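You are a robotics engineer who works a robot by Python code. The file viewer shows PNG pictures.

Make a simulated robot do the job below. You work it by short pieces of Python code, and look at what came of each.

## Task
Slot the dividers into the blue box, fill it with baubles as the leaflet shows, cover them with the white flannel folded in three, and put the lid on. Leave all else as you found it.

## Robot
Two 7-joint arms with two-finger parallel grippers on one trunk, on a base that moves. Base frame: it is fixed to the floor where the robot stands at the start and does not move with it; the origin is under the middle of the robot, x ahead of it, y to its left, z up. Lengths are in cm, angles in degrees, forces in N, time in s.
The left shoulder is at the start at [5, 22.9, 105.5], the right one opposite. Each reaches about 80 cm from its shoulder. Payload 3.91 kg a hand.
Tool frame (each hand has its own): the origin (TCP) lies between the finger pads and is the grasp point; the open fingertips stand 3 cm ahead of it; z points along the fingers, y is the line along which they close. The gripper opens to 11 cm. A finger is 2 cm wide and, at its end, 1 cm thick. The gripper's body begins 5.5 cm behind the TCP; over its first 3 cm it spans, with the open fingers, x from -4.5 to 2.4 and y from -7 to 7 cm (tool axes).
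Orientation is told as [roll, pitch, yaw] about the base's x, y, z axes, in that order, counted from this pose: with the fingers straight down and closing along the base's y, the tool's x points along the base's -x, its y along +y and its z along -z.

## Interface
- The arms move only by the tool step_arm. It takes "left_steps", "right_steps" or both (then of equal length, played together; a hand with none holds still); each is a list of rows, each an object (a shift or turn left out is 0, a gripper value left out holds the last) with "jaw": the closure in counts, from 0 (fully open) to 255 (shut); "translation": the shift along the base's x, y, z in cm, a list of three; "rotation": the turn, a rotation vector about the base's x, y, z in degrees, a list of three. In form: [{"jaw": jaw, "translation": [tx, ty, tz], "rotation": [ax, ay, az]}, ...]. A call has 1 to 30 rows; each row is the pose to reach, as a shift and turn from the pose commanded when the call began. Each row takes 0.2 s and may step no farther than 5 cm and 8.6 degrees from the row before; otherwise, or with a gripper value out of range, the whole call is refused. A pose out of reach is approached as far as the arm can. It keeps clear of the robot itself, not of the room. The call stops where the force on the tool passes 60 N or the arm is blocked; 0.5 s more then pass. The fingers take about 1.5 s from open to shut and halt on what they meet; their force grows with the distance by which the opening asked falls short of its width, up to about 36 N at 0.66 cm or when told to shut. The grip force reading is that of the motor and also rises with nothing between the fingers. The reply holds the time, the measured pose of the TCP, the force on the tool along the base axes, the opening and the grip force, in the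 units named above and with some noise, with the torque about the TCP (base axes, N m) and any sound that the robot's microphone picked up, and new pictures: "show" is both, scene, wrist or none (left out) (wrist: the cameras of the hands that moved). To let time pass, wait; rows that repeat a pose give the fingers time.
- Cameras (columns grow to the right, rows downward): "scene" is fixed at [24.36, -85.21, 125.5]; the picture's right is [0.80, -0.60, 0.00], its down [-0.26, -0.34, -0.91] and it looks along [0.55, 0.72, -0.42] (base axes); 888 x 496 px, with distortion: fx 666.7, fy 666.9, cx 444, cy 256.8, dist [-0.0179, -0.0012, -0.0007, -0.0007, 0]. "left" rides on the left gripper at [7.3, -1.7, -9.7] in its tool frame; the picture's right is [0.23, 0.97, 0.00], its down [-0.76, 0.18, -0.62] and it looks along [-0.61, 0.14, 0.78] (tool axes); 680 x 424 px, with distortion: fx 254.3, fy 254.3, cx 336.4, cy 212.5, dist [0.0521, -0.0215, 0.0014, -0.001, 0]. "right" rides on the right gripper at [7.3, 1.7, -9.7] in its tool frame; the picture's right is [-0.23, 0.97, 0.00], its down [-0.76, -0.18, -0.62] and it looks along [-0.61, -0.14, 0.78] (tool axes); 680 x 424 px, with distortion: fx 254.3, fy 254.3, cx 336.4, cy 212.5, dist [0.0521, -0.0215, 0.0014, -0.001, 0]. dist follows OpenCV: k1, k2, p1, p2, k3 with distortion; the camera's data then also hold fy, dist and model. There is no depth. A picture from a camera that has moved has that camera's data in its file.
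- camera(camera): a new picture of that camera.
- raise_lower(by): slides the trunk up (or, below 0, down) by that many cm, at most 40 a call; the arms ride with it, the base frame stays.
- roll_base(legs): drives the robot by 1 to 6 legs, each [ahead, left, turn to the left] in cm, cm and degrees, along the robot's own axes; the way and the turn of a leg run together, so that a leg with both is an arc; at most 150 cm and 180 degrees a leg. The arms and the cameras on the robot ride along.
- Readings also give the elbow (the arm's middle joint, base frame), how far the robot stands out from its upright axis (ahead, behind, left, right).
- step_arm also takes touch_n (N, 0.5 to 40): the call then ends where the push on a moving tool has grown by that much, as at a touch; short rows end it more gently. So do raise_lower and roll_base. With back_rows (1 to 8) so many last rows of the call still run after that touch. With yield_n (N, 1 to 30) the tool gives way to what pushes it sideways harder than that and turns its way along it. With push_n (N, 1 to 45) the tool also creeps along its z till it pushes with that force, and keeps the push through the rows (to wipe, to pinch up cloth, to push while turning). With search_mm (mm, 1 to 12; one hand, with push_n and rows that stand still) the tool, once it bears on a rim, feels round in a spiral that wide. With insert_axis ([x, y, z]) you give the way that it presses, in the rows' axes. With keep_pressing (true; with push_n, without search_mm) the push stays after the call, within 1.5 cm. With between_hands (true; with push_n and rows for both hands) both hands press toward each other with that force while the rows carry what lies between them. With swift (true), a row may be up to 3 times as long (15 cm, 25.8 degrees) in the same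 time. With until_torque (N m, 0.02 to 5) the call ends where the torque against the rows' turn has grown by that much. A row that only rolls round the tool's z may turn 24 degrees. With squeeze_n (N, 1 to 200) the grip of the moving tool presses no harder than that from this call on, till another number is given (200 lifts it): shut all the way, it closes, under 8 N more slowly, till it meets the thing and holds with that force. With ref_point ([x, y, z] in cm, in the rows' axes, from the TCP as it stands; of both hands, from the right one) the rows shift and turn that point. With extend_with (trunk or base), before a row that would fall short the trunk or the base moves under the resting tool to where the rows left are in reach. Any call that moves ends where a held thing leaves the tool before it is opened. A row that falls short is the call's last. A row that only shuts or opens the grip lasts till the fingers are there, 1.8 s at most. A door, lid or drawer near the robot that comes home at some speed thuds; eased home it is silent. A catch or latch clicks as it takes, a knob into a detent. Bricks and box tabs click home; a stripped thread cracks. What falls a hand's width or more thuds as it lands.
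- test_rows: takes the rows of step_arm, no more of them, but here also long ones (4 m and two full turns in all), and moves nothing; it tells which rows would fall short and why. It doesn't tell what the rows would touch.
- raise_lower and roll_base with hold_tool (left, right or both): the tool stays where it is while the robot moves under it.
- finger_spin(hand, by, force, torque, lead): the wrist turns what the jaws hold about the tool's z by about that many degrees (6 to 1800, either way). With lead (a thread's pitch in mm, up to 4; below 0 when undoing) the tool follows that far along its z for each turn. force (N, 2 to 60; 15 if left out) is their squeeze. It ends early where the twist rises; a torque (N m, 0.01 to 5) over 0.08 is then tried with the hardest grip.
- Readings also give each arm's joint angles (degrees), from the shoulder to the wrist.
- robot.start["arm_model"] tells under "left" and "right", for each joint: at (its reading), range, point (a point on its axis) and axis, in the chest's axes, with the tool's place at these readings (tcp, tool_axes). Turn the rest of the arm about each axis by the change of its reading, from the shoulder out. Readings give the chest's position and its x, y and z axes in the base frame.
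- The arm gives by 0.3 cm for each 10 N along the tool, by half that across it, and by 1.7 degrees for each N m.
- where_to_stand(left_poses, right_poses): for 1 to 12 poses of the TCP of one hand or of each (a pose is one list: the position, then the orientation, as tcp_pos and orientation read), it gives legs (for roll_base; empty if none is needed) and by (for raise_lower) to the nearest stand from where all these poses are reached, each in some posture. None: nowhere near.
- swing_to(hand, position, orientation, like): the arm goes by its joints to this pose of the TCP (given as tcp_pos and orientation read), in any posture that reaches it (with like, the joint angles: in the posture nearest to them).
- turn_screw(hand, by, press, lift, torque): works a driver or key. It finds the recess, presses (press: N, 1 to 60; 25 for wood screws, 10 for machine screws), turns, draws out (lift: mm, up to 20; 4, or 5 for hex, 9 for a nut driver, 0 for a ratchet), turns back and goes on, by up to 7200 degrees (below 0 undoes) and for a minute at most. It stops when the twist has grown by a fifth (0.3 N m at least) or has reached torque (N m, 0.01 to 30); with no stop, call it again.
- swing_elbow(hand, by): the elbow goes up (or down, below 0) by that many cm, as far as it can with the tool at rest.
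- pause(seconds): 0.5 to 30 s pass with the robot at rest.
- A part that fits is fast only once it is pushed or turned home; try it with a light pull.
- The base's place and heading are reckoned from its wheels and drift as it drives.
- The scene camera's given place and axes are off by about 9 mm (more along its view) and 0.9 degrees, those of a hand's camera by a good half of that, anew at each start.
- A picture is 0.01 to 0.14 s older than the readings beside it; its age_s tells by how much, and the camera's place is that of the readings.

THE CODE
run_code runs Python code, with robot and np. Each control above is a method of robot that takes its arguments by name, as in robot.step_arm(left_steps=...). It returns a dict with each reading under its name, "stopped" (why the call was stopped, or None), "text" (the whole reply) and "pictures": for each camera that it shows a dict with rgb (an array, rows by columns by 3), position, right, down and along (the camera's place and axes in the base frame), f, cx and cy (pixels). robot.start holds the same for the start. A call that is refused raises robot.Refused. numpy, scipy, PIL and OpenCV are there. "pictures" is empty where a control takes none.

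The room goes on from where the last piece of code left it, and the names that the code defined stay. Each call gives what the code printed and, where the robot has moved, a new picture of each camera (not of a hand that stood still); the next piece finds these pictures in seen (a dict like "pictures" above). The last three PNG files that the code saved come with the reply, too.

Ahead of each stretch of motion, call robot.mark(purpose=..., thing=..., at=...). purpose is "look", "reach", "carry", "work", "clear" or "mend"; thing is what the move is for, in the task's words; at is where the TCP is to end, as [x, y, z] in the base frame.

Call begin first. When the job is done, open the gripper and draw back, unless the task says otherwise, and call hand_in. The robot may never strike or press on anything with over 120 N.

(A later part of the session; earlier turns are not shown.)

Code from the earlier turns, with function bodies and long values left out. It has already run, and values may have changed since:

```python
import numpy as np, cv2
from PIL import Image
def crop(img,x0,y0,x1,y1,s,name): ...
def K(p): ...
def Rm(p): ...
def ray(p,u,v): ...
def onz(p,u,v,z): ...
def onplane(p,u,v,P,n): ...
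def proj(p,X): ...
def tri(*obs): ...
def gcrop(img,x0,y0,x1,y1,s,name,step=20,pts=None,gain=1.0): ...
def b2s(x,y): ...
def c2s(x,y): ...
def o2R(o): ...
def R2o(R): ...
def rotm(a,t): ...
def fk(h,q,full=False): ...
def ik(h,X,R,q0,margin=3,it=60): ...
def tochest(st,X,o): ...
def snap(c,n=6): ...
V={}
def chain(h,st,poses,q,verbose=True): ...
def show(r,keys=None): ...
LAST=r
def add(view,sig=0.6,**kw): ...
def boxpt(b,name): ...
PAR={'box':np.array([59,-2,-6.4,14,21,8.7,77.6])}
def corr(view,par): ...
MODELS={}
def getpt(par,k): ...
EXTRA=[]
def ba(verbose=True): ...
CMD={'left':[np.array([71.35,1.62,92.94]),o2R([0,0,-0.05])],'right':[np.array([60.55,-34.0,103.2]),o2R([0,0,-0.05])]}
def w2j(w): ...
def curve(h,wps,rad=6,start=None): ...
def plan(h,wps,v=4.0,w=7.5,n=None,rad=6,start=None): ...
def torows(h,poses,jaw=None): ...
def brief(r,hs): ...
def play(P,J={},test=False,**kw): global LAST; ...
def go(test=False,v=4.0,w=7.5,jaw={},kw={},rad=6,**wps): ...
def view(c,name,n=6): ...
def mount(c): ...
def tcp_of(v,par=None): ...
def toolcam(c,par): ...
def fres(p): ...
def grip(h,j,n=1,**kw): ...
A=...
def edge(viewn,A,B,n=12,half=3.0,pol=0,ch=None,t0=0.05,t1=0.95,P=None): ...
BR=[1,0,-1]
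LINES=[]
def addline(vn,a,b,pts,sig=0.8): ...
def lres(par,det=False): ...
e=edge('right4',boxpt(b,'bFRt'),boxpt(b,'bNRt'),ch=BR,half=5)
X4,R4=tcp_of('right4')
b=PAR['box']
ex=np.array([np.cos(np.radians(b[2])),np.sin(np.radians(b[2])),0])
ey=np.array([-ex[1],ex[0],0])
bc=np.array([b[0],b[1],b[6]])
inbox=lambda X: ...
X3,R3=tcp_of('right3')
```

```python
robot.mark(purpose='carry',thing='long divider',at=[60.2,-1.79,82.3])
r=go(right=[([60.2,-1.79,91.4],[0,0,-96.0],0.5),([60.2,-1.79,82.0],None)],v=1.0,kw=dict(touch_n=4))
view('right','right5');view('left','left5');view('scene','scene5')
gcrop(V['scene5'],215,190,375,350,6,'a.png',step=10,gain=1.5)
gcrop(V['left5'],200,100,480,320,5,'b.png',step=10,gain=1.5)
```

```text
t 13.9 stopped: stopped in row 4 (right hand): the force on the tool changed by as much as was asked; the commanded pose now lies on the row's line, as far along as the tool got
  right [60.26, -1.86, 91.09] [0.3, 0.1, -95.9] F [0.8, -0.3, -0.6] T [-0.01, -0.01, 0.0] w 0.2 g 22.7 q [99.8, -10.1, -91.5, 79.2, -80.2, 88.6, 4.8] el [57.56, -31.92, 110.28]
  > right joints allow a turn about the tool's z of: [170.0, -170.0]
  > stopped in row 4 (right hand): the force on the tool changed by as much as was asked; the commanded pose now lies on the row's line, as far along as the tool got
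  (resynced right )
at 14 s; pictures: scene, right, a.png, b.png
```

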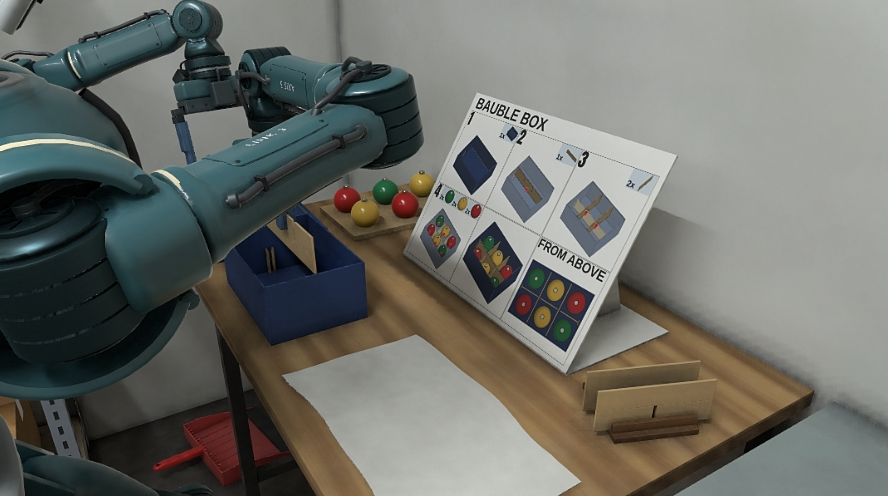

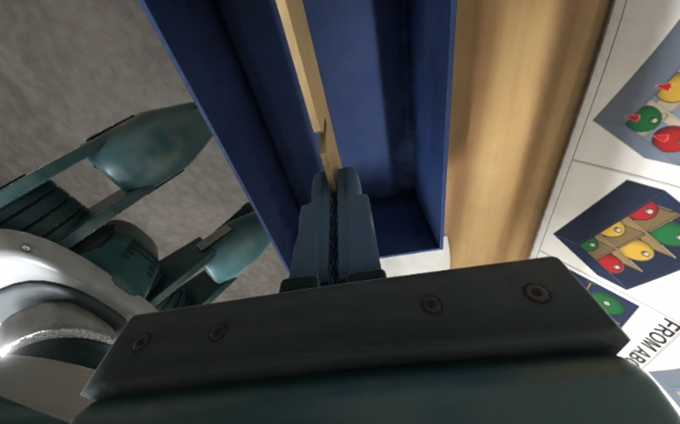

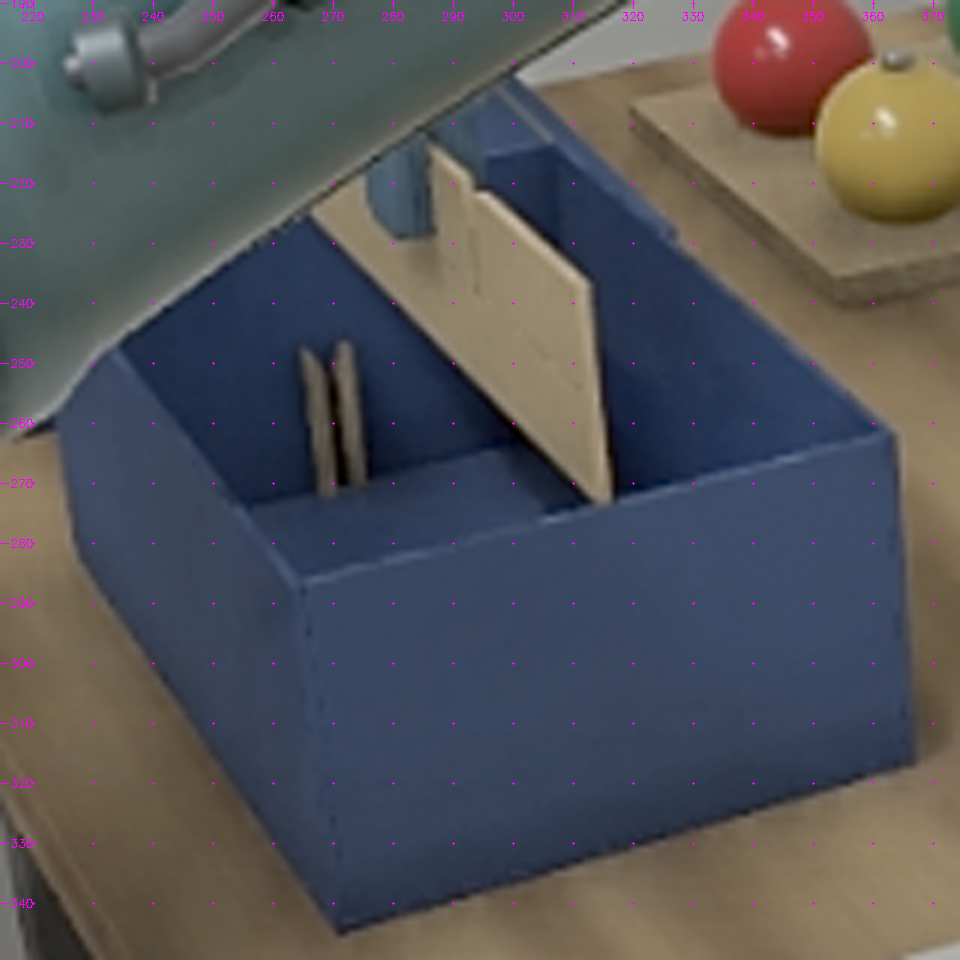

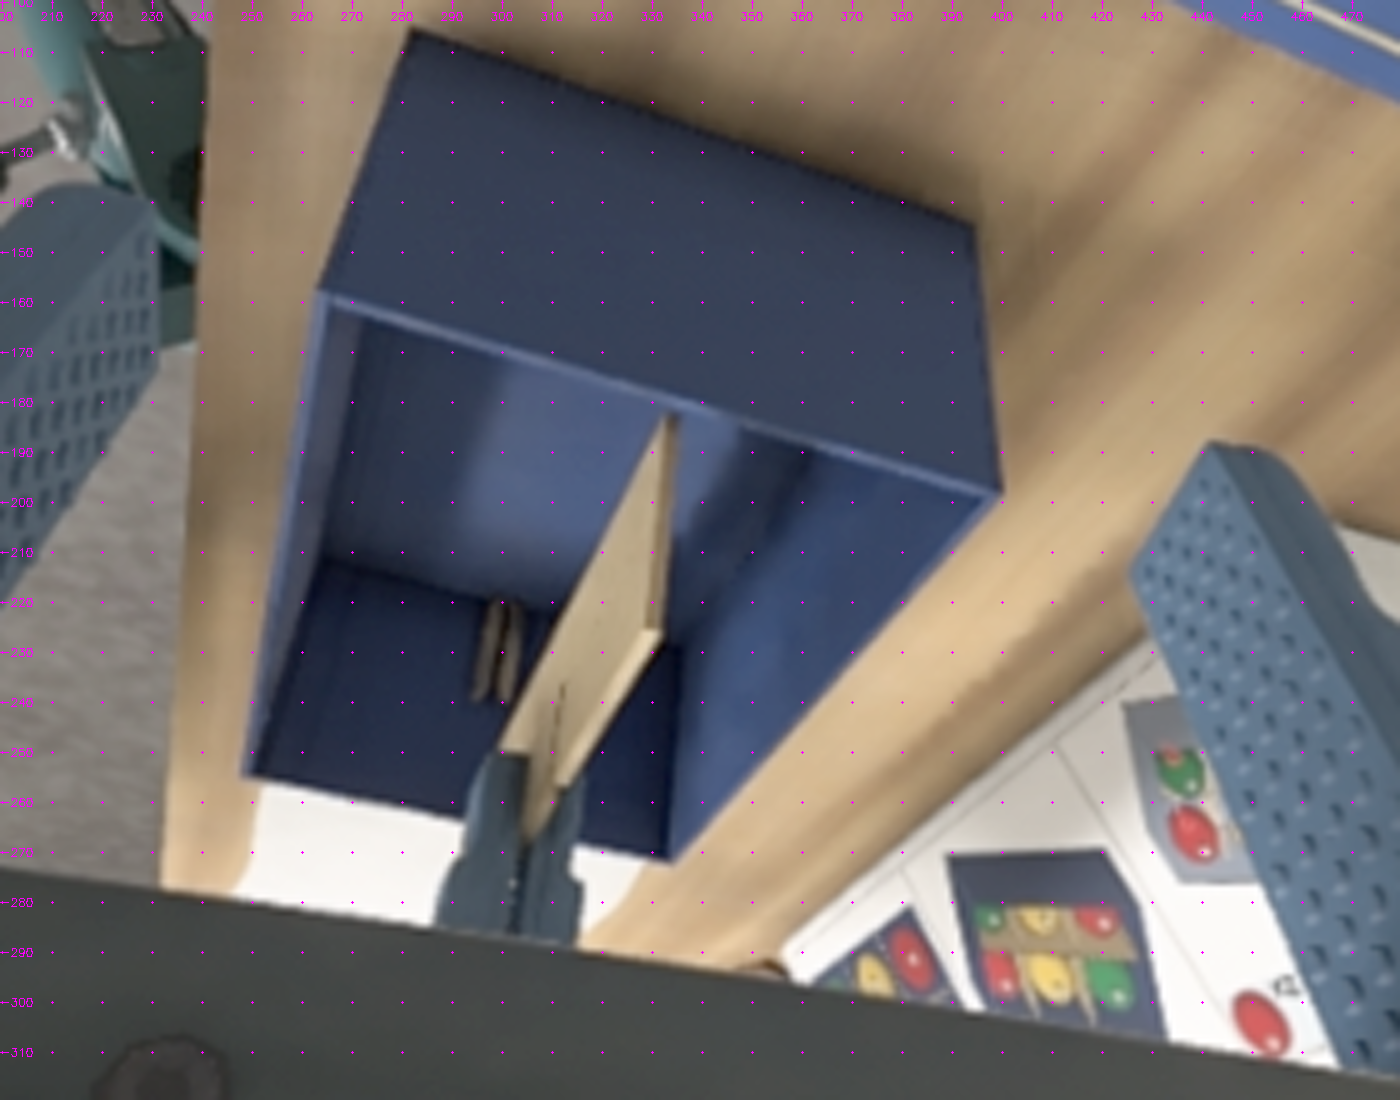

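```python
def side(imgs,name):
    ims=[np.array(Image.open(i)) for i in imgs];h=max(i.shape[0] for i in ims)
    Image.fromarray(np.hstack([np.pad(i,((0,h-i.shape[0]),(0,4),(0,0))) for i in ims])).save(name)
gcrop(V['right4'],300,110,340,160,12,'t1.png',step=5,gain=1.5);gcrop(V['right5'],300,110,340,160,12,'t2.png',step=5,gain=1.5);side(['t1.png','t2.png'],'a.png')
gcrop(V['left4'],318,170,350,200,16,'t1.png',step=5,gain=1.5);gcrop(V['left5'],318,170,350,200,16,'t2.png',step=5,gain=1.5);side(['t1.png','t2.png'],'b.png')
gcrop(V['scene4'],300,255,332,285,16,'t1.png',step=5,gain=1.5);gcrop(V['scene5'],300,255,332,285,16,'t2.png',step=5,gain=1.5);side(['t1.png','t2.png'],'c.png')
X5,R5=tcp_of('right5');print(X5,R2o(R5),inbox(X5))
print(LAST['text'])
```

```text
[60.24700212 -1.91051755 91.10591528] [  0.32417813   0.036288   -95.79385442] [ 0.02 -0.21 15.06]
time: 13.9
left_tcp_pos: [59.99, 18.08, 96.05]
left_orientation: [0.1, -14.9, -89.9]
left_ft_force: [1.3, 0.4, 0.0]
left_ft_torque: [-0.02, 0.02, 0.02]
left_width: 11.03
left_grasp_force: 0.0
left_joint angles: [74.5, 79.6, -55.5, 113.0, 107.6, -100.1, -53.2]
left_elbow: [35.48, 36.57, 104.44]
right_tcp_pos: [60.26, -1.86, 91.09]
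right_orientation: [0.3, 0.1, -95.9]
right_ft_force: [0.8, -0.3, -0.6]
right_ft_torque: [-0.01, -0.01, 0.0]
right_width: 0.2
right_grasp_force: 22.7
right_joint angles: [99.8, -10.1, -91.5, 79.2, -80.2, 88.6, 4.8]
right_elbow: [57.56, -31.92, 110.28]
right joints allow a turn about the tool's z of: [170.0, -170.0]
trunk travel left (down, up): [-27.4, 22.9]
robot x, y, heading: [22.36, -16.37, 0.1]
stands out: [44.1, 29.5, 59.6, 29.5]
chest position: [22.91, -16.09, 105.39]
chest axes: [[1.0, -0.0019, 0.0], [0.0019, 1.0, 0.0], [0.0, 0.0, 1.0]]
stopped in row 4 (right hand): the force on the tool changed by as much as was asked; the commanded pose now lies on the row's line, as far along as the tool got
at 14 s; pictures: t1.png, t2.png, c.png
```

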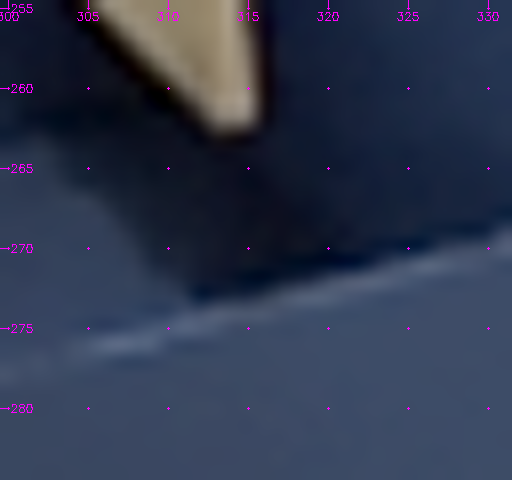

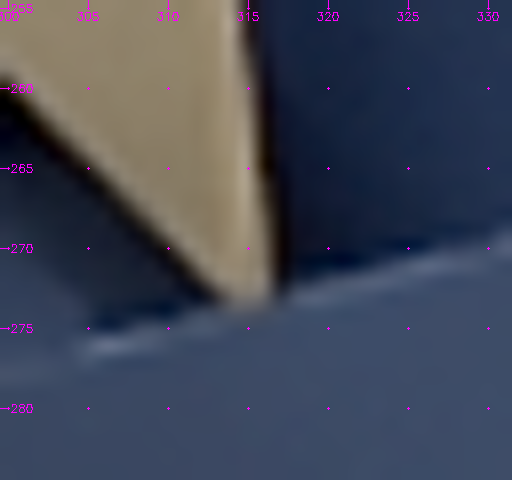

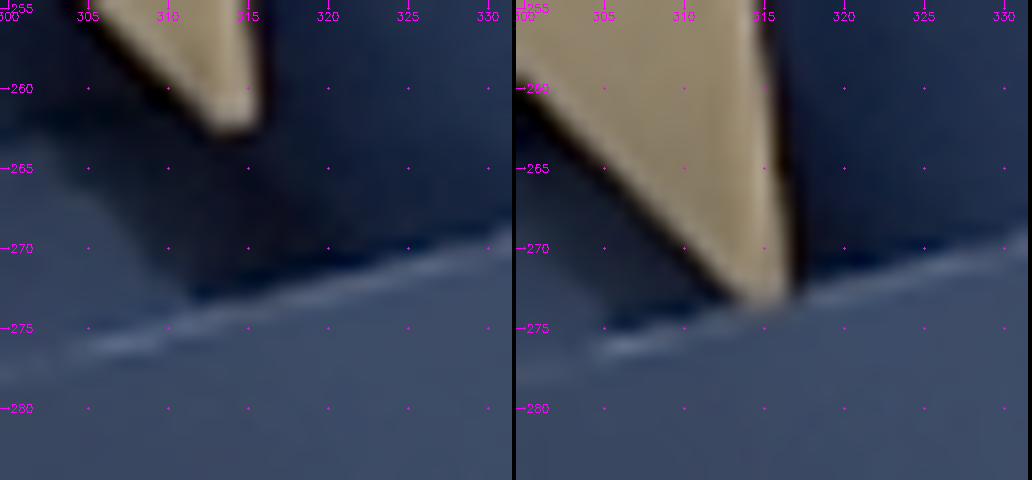

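View /workdir/runs/start0/a.png

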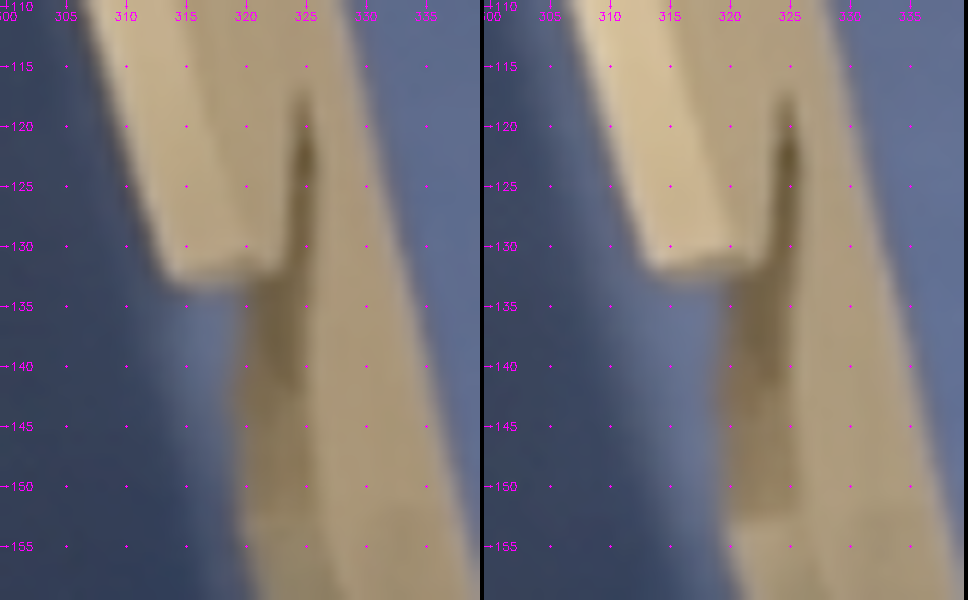

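View /workdir/runs/start0/b.png

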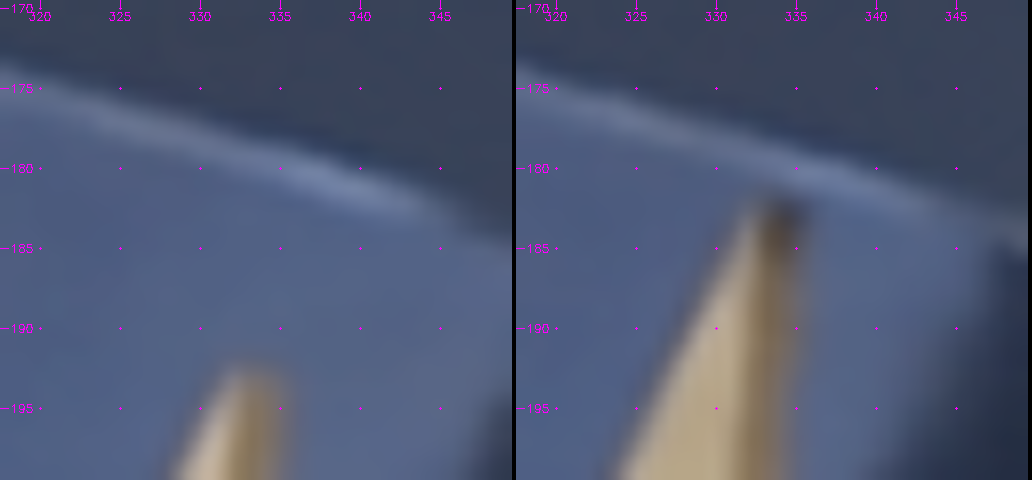

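```python
CMD['right']=[np.array([60.2,-1.79,91.1]),o2R([0,0,-96.0])]
X,R=CMD['right'];Rt=rotm(ex,np.radians(-1.5))@R
piv=X-ey*10.3-[0,0,6.2];X1=piv+rotm(ex,np.radians(-1.5))@(X-piv)+[0,0,0.05]
print(X1-X)
Xs=X+ey*0.17
P=[(X1,Rt),(X1+ey*0.05,Rt),(Xs+[0,0,-0.7],R)]+[(np.array([Xs[0],Xs[1],z]),R) for z in np.arange(89.6,81.9,-0.76)]
robot.mark(purpose='mend',thing='long divider',at=[60.22,-1.62,82.3])
r=play({'right':P},kw=None) if False else play({'right':P},touch_n=5)
view('right','right6');view('left','left6');view('scene','scene6')
gcrop(V['scene6'],215,190,375,350,6,'a.png',step=10,gain=1.5)
gcrop(V['left6'],200,100,480,320,5,'b.png',step=10,gain=1.5)
```

```text
[ 0.01592691  0.15796665 -0.22174715]
t 18.5 stopped: stopped in row 14 (right hand): the force on the tool changed by as much as was asked; the commanded pose now lies on the row's line, as far along as the tool got
  right [60.14, -1.61, 82.55] [0.1, -0.1, -96.0] F [0.0, -0.5, 1.1] T [0.05, -0.01, -0.02] w 0.2 g 21.8 q [91.9, -11.2, -99.0, 78.8, -86.4, 81.3, 5.4] el [58.14, -31.41, 105.83]
  > right joints allow a turn about the tool's z of: [170.0, -170.0]
  > stopped in row 14 (right hand): the force on the tool changed by as much as was asked; the commanded pose now lies on the row's line, as far along as the tool got
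  (resynced right )
at 19 s; pictures: scene, right, a.png, b.png
```

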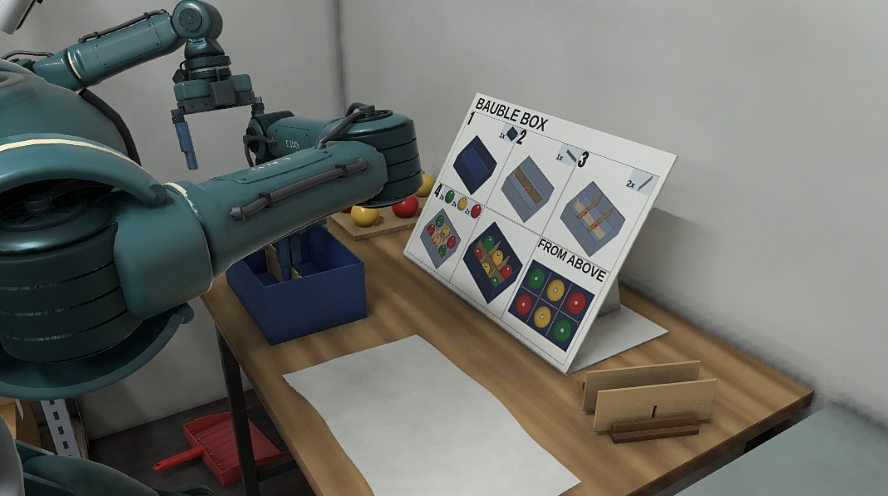

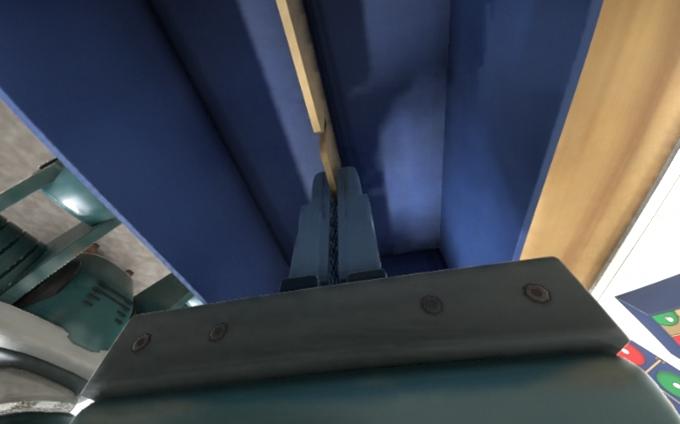

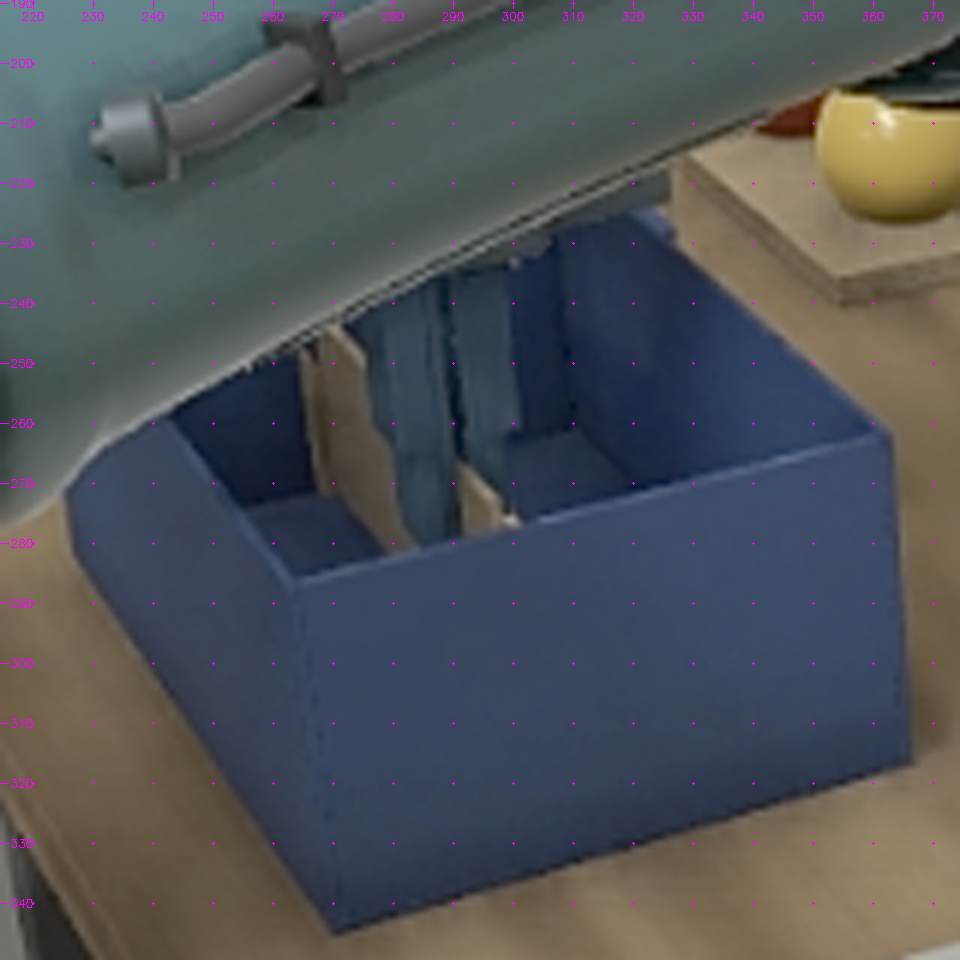

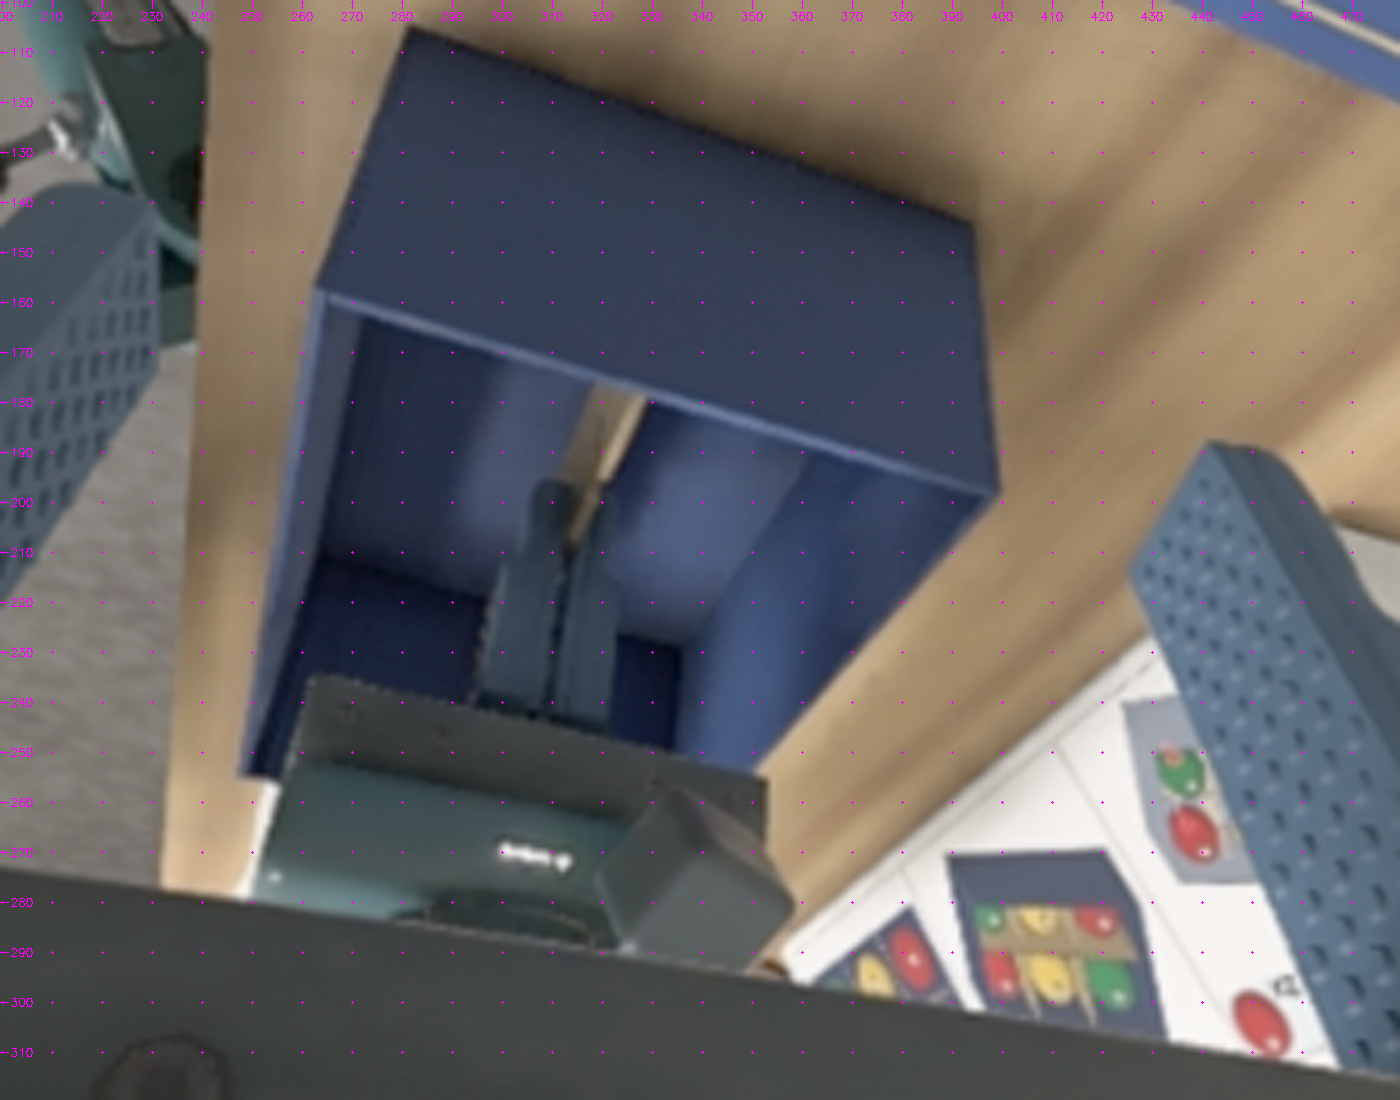

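```python
CMD['right']=[np.array([Xs[0],Xs[1],82.45]),o2R([0,0,-96.0])]
robot.mark(purpose='clear',thing='long divider',at=[60.2,-1.6,92])
r=grip('right',w2j(2.2))
d1=PAR['p_s1ft']-PAR['p_s1nt'];d1[2]=0;L1=np.linalg.norm(d1);d1/=L1;c1=(PAR['p_s1ft']+PAR['p_s1nt'])/2;g1=c1-2.0*d1;print(L1,g1,np.degrees(np.arctan2(d1[1],d1[0])))
robot.mark(purpose='reach',thing='first cross divider',at=[g1[0],g1[1],82.9])
A=dict(right=[([Xs[0],Xs[1],92],[0,0,-96],3),([66,-28,94],[0,0,-60],10),([g1[0],g1[1]+.03,90],[0,0,-28.65],3),([g1[0],g1[1]+.03,82.9],None)])
r=go(**A)
view('right','right7');view('left','left7');view('scene','scene7')
gcrop(V['right7'],200,0,480,300,4,'a.png',step=10)
gcrop(V['left7'],230,140,410,290,7,'b.png',step=10,gain=1.5)
gcrop(V['scene7'],520,280,740,450,5,'c.png',step=10,gain=1.2)
```

```text
t 19.1 stopped: None
  right [60.14, -1.61, 82.55] [0.1, -0.1, -96.0] F [0.5, 0.0, 0.2] T [0.05, 0.02, 0.01] w 2.2 g 0.1 q [91.9, -11.2, -99.0, 78.8, -86.4, 81.3, 5.5] el [58.14, -31.41, 105.83]
  > right joints allow a turn about the tool's z of: [170.0, -170.0]
13.676024424141042 [ 78.62766934 -49.65628436  82.22440057] -28.67033138685309
t 23.3 stopped: None
  right [78.54, -49.6, 83.1] [-0.1, -0.1, -28.9] F [-0.1, 0.4, 0.2] T [0.0, -0.01, 0.01] w 2.2 g 0.0 q [87.9, 46.5, -92.5, 71.5, -90.2, 85.8, -126.2] el [50.55, -60.32, 104.37]
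  > right joints allow a turn about the tool's z of: [290.0, -40.0]
at 23 s; pictures: scene, right, a.png, b.png, c.png
```

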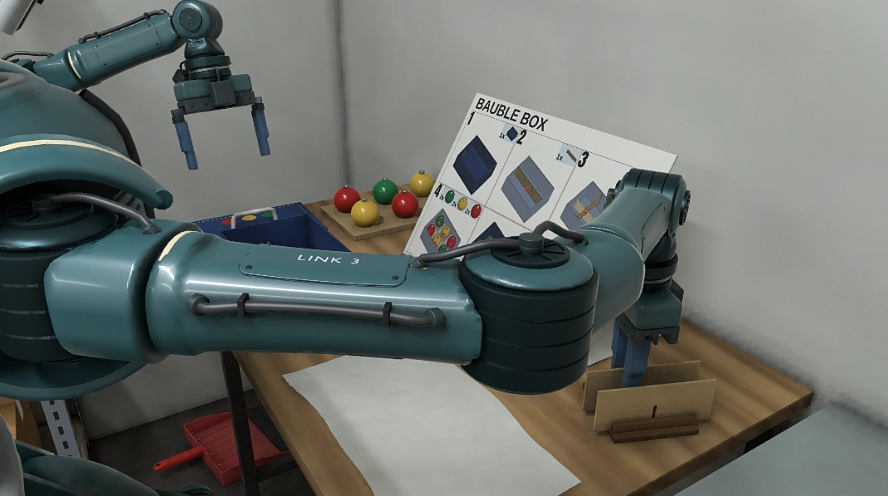

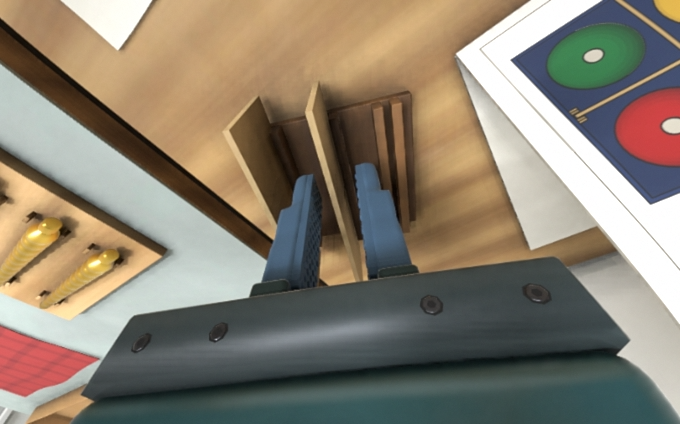

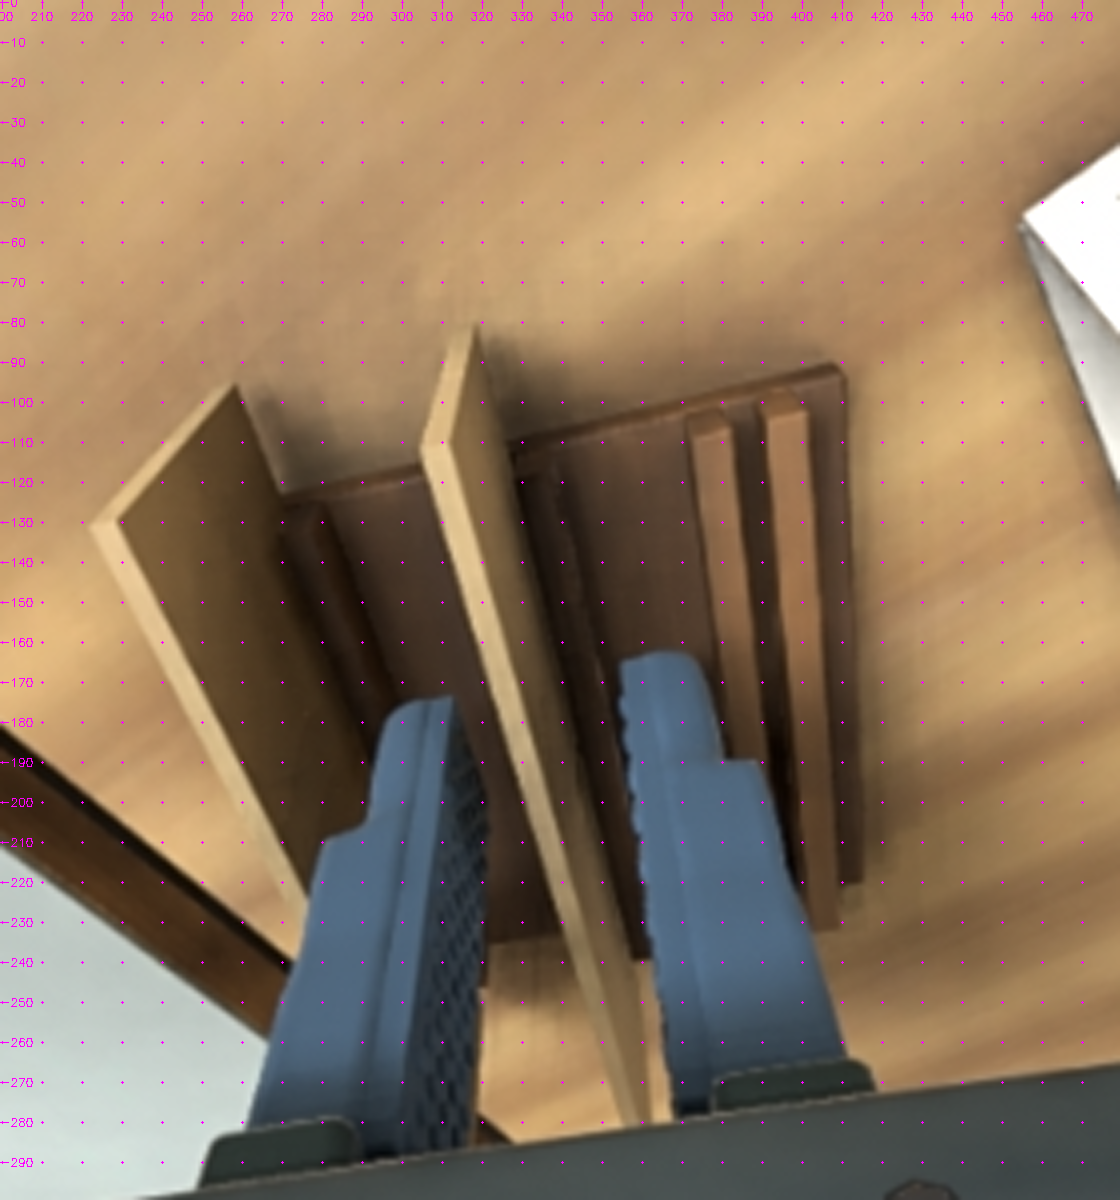

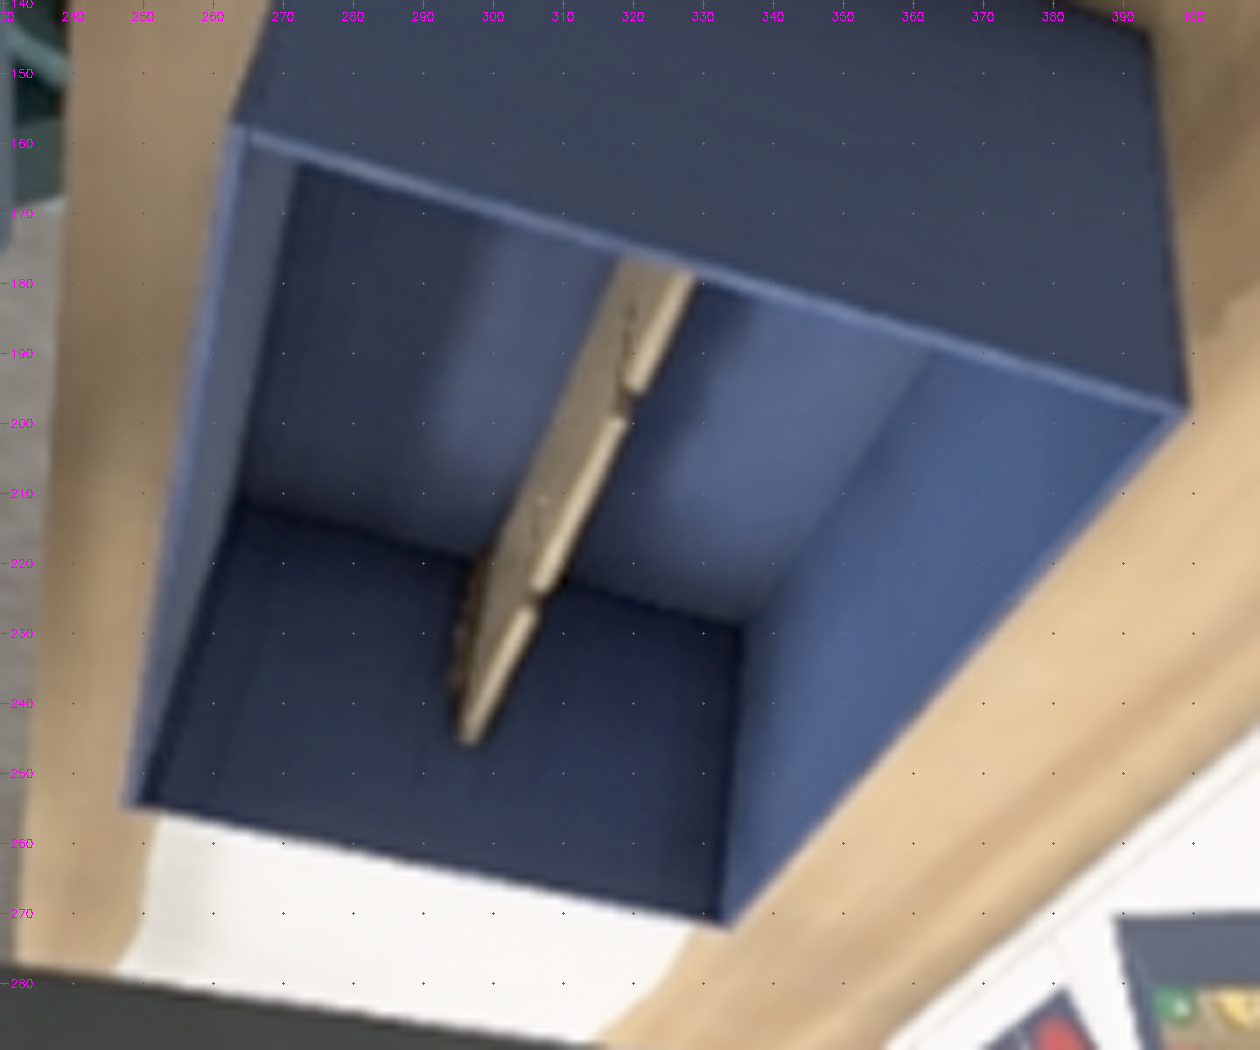

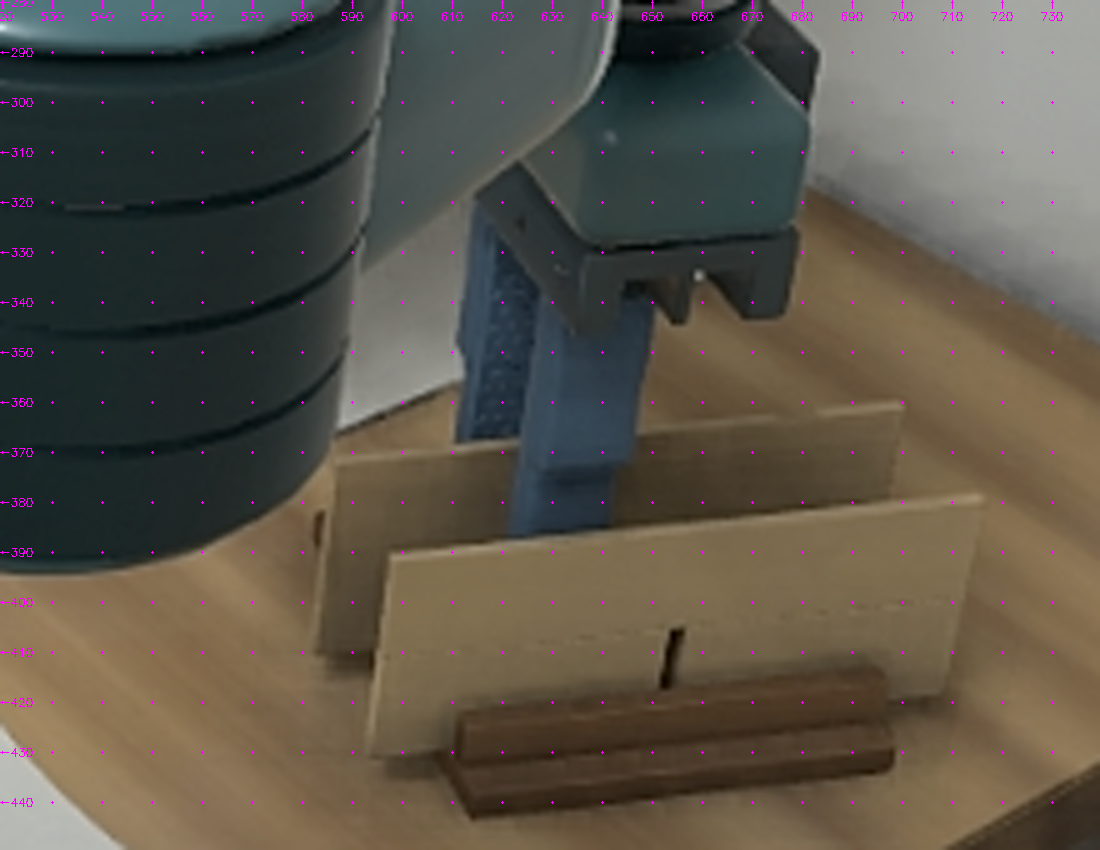

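```python
def newbox(e,init=None):
    PAR['pose_'+e]=np.array(PAR['box'][:3] if init is None else init,float)
    for a in'NF':
        for c in'LR':
            for t in'tb':
                MODELS[e+a+c+t]=(lambda p,nm='b'+a+c+t,e=e:boxpt(np.r_[p['pose_'+e],p['box'][3:]],nm))
def setbox(e):
    global ex,ey,bc,byaw
    q=PAR['pose_'+e];byaw=q[2];ex=np.array([np.cos(np.radians(q[2])),np.sin(np.radians(q[2])),0]);ey=np.array([-ex[1],ex[0],0]);bc=np.array([q[0],q[1],PAR['box'][6]])
newbox('B')
add('left7',BFLb=(393.9,144.2),BNLt=(262.3,157.4),BFLt=(399.7,197.6),BNRt=(247.2,254.7),BFRt=(333.9,272.5))
add('left6',BNLb=(281.0,105.0),BFLb=(393.9,144.0),BNLt=(262.5,157.3),BFLt=(399.7,197.4),BNRt=(247.3,254.6))
add('scene6',BNRb=(270.4,345.4),BFRb=(366.8,316.6),BFRt=(363.2,261.4),BNRt=(263.8,286.8))
add('right7',s1nt=(308.5,111),s1nb=(316.5,80.8),s2nt=(225.5,130.3),s2nb=(256.7,96),lback=(530.5,249.5),fgr=(511.5,59))
ba(['box','pose','cam','p_s']);setbox('B')
for uv in((319.3,197.3),(306,225.3),(296.3,245.3)):print(inbox(onz(corr('left7',PAR),*uv,bc[2]+5.7)))
X7,R7=tcp_of('right7');print(X7,R2o(R7),CMD['right'][0])
for k in('s1nt','s1nb','s1ft'):print(k,(R7.T@(PAR['p_'+k]-X7)).round(2))
r=grip('right',255)
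T=bc-ex*2.0-ey*3.47;T[2]=92.4
robot.mark(purpose='carry',thing='first cross divider',at=[T[0],T[1],82.4])
r=go(right=[([g1[0],g1[1]+.03,92],None,3),([66,-33,94],[0,0,-20],10),([T[0],T[1]-5,93.5],[0,0,byaw],4),(T,[0,0,byaw])])
view('right','right8');view('left','left8');view('scene','scene8')
gcrop(V['right8'],100,0,600,290,3,'a.png',step=10,gain=1.5)
gcrop(V['left8'],230,140,410,290,7,'b.png',step=10,gain=1.5)
gcrop(V['scene8'],215,190,375,350,7,'c.png',step=10,gain=1.5)
```

```text
rms px 0.31 [('right1', 's1nb', [0.4, -1.4]), ('right1', 's2nb', [-0.1, -1.3]), ('scene0', 'trayNRt', [0.3, 1.3])]
box [60.24 -1.69 -5.77 14.41 21.5   8.9  76.04] +- [0.04 0.05 0.11 0.03 0.05 0.04 0.12]
cam_scene [ 0.04 -0.06 -1.31  0.67 -0.46 -0.13] +- [0.28 0.23 0.2  0.14 0.16 0.12]
cam_left [-0.11 -0.34  0.73  0.17 -0.16  0.89] +- [0.04 0.07 0.1  0.13 0.12 0.11]
cam_right [-0.19 -0.42 -0.03  0.11 -0.61  0.18] +- [0.03 0.07 0.1  0.12 0.1  0.09]
p_s1ft [ 86.34 -53.87  82.2 ] +- [0.16 0.09 0.17]
p_s1nb [ 74.39 -47.36  76.75] +- [0.06 0.06 0.15]
p_s2ft [ 84.65 -57.03  82.2 ] +- [0.15 0.09 0.17]
p_s2nb [ 72.66 -50.55  76.73] +- [0.06 0.07 0.15]
p_s1nt [ 74.34 -47.33  82.21] +- [0.06 0.06 0.14]
p_s2nt [ 72.63 -50.48  82.22] +- [0.06 0.07 0.13]
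pose_B [60.19 -1.67 -5.85] +- [0.05 0.07 0.16]
[0.04 3.58 5.7 ]
[ 0.01 -3.52  5.7 ]
[ -0.04 -10.21   5.7 ]
[ 78.5872803  -49.53558443  83.21799758] [ -0.09141522   0.01991804 -28.83116935] [ 78.62766934 -49.62628436  82.9       ]
s1nt [ 4.79 -0.12  1.01]
s1nb [ 4.72 -0.11  6.47]
s1ft [-8.89 -0.06  1.02]
t 24.8 stopped: None
  right [78.52, -49.63, 83.1] [-0.1, -0.1, -28.9] F [-0.3, -0.3, 0.7] T [-0.03, 0.0, -0.03] w 0.22 g 21.5 q [87.9, 46.5, -92.5, 71.5, -90.3, 85.8, -126.2] el [50.55, -60.32, 104.37]
  > right joints allow a turn about the tool's z of: [290.0, -40.0]
t 28.6 stopped: None
  right [57.72, -4.89, 92.5] [0.0, -0.1, -6.1] F [0.5, -1.0, -0.8] T [-0.02, 0.0, 0.04] w 0.22 g 22.0 q [98.4, -4.0, -87.1, 90.5, -81.6, 92.2, -79.1] el [58.53, -35.04, 109.8]
  > right joints allow a turn about the tool's z of: [280.0, -90.0]
at 29 s; pictures: scene, right, a.png, b.png, c.png
```

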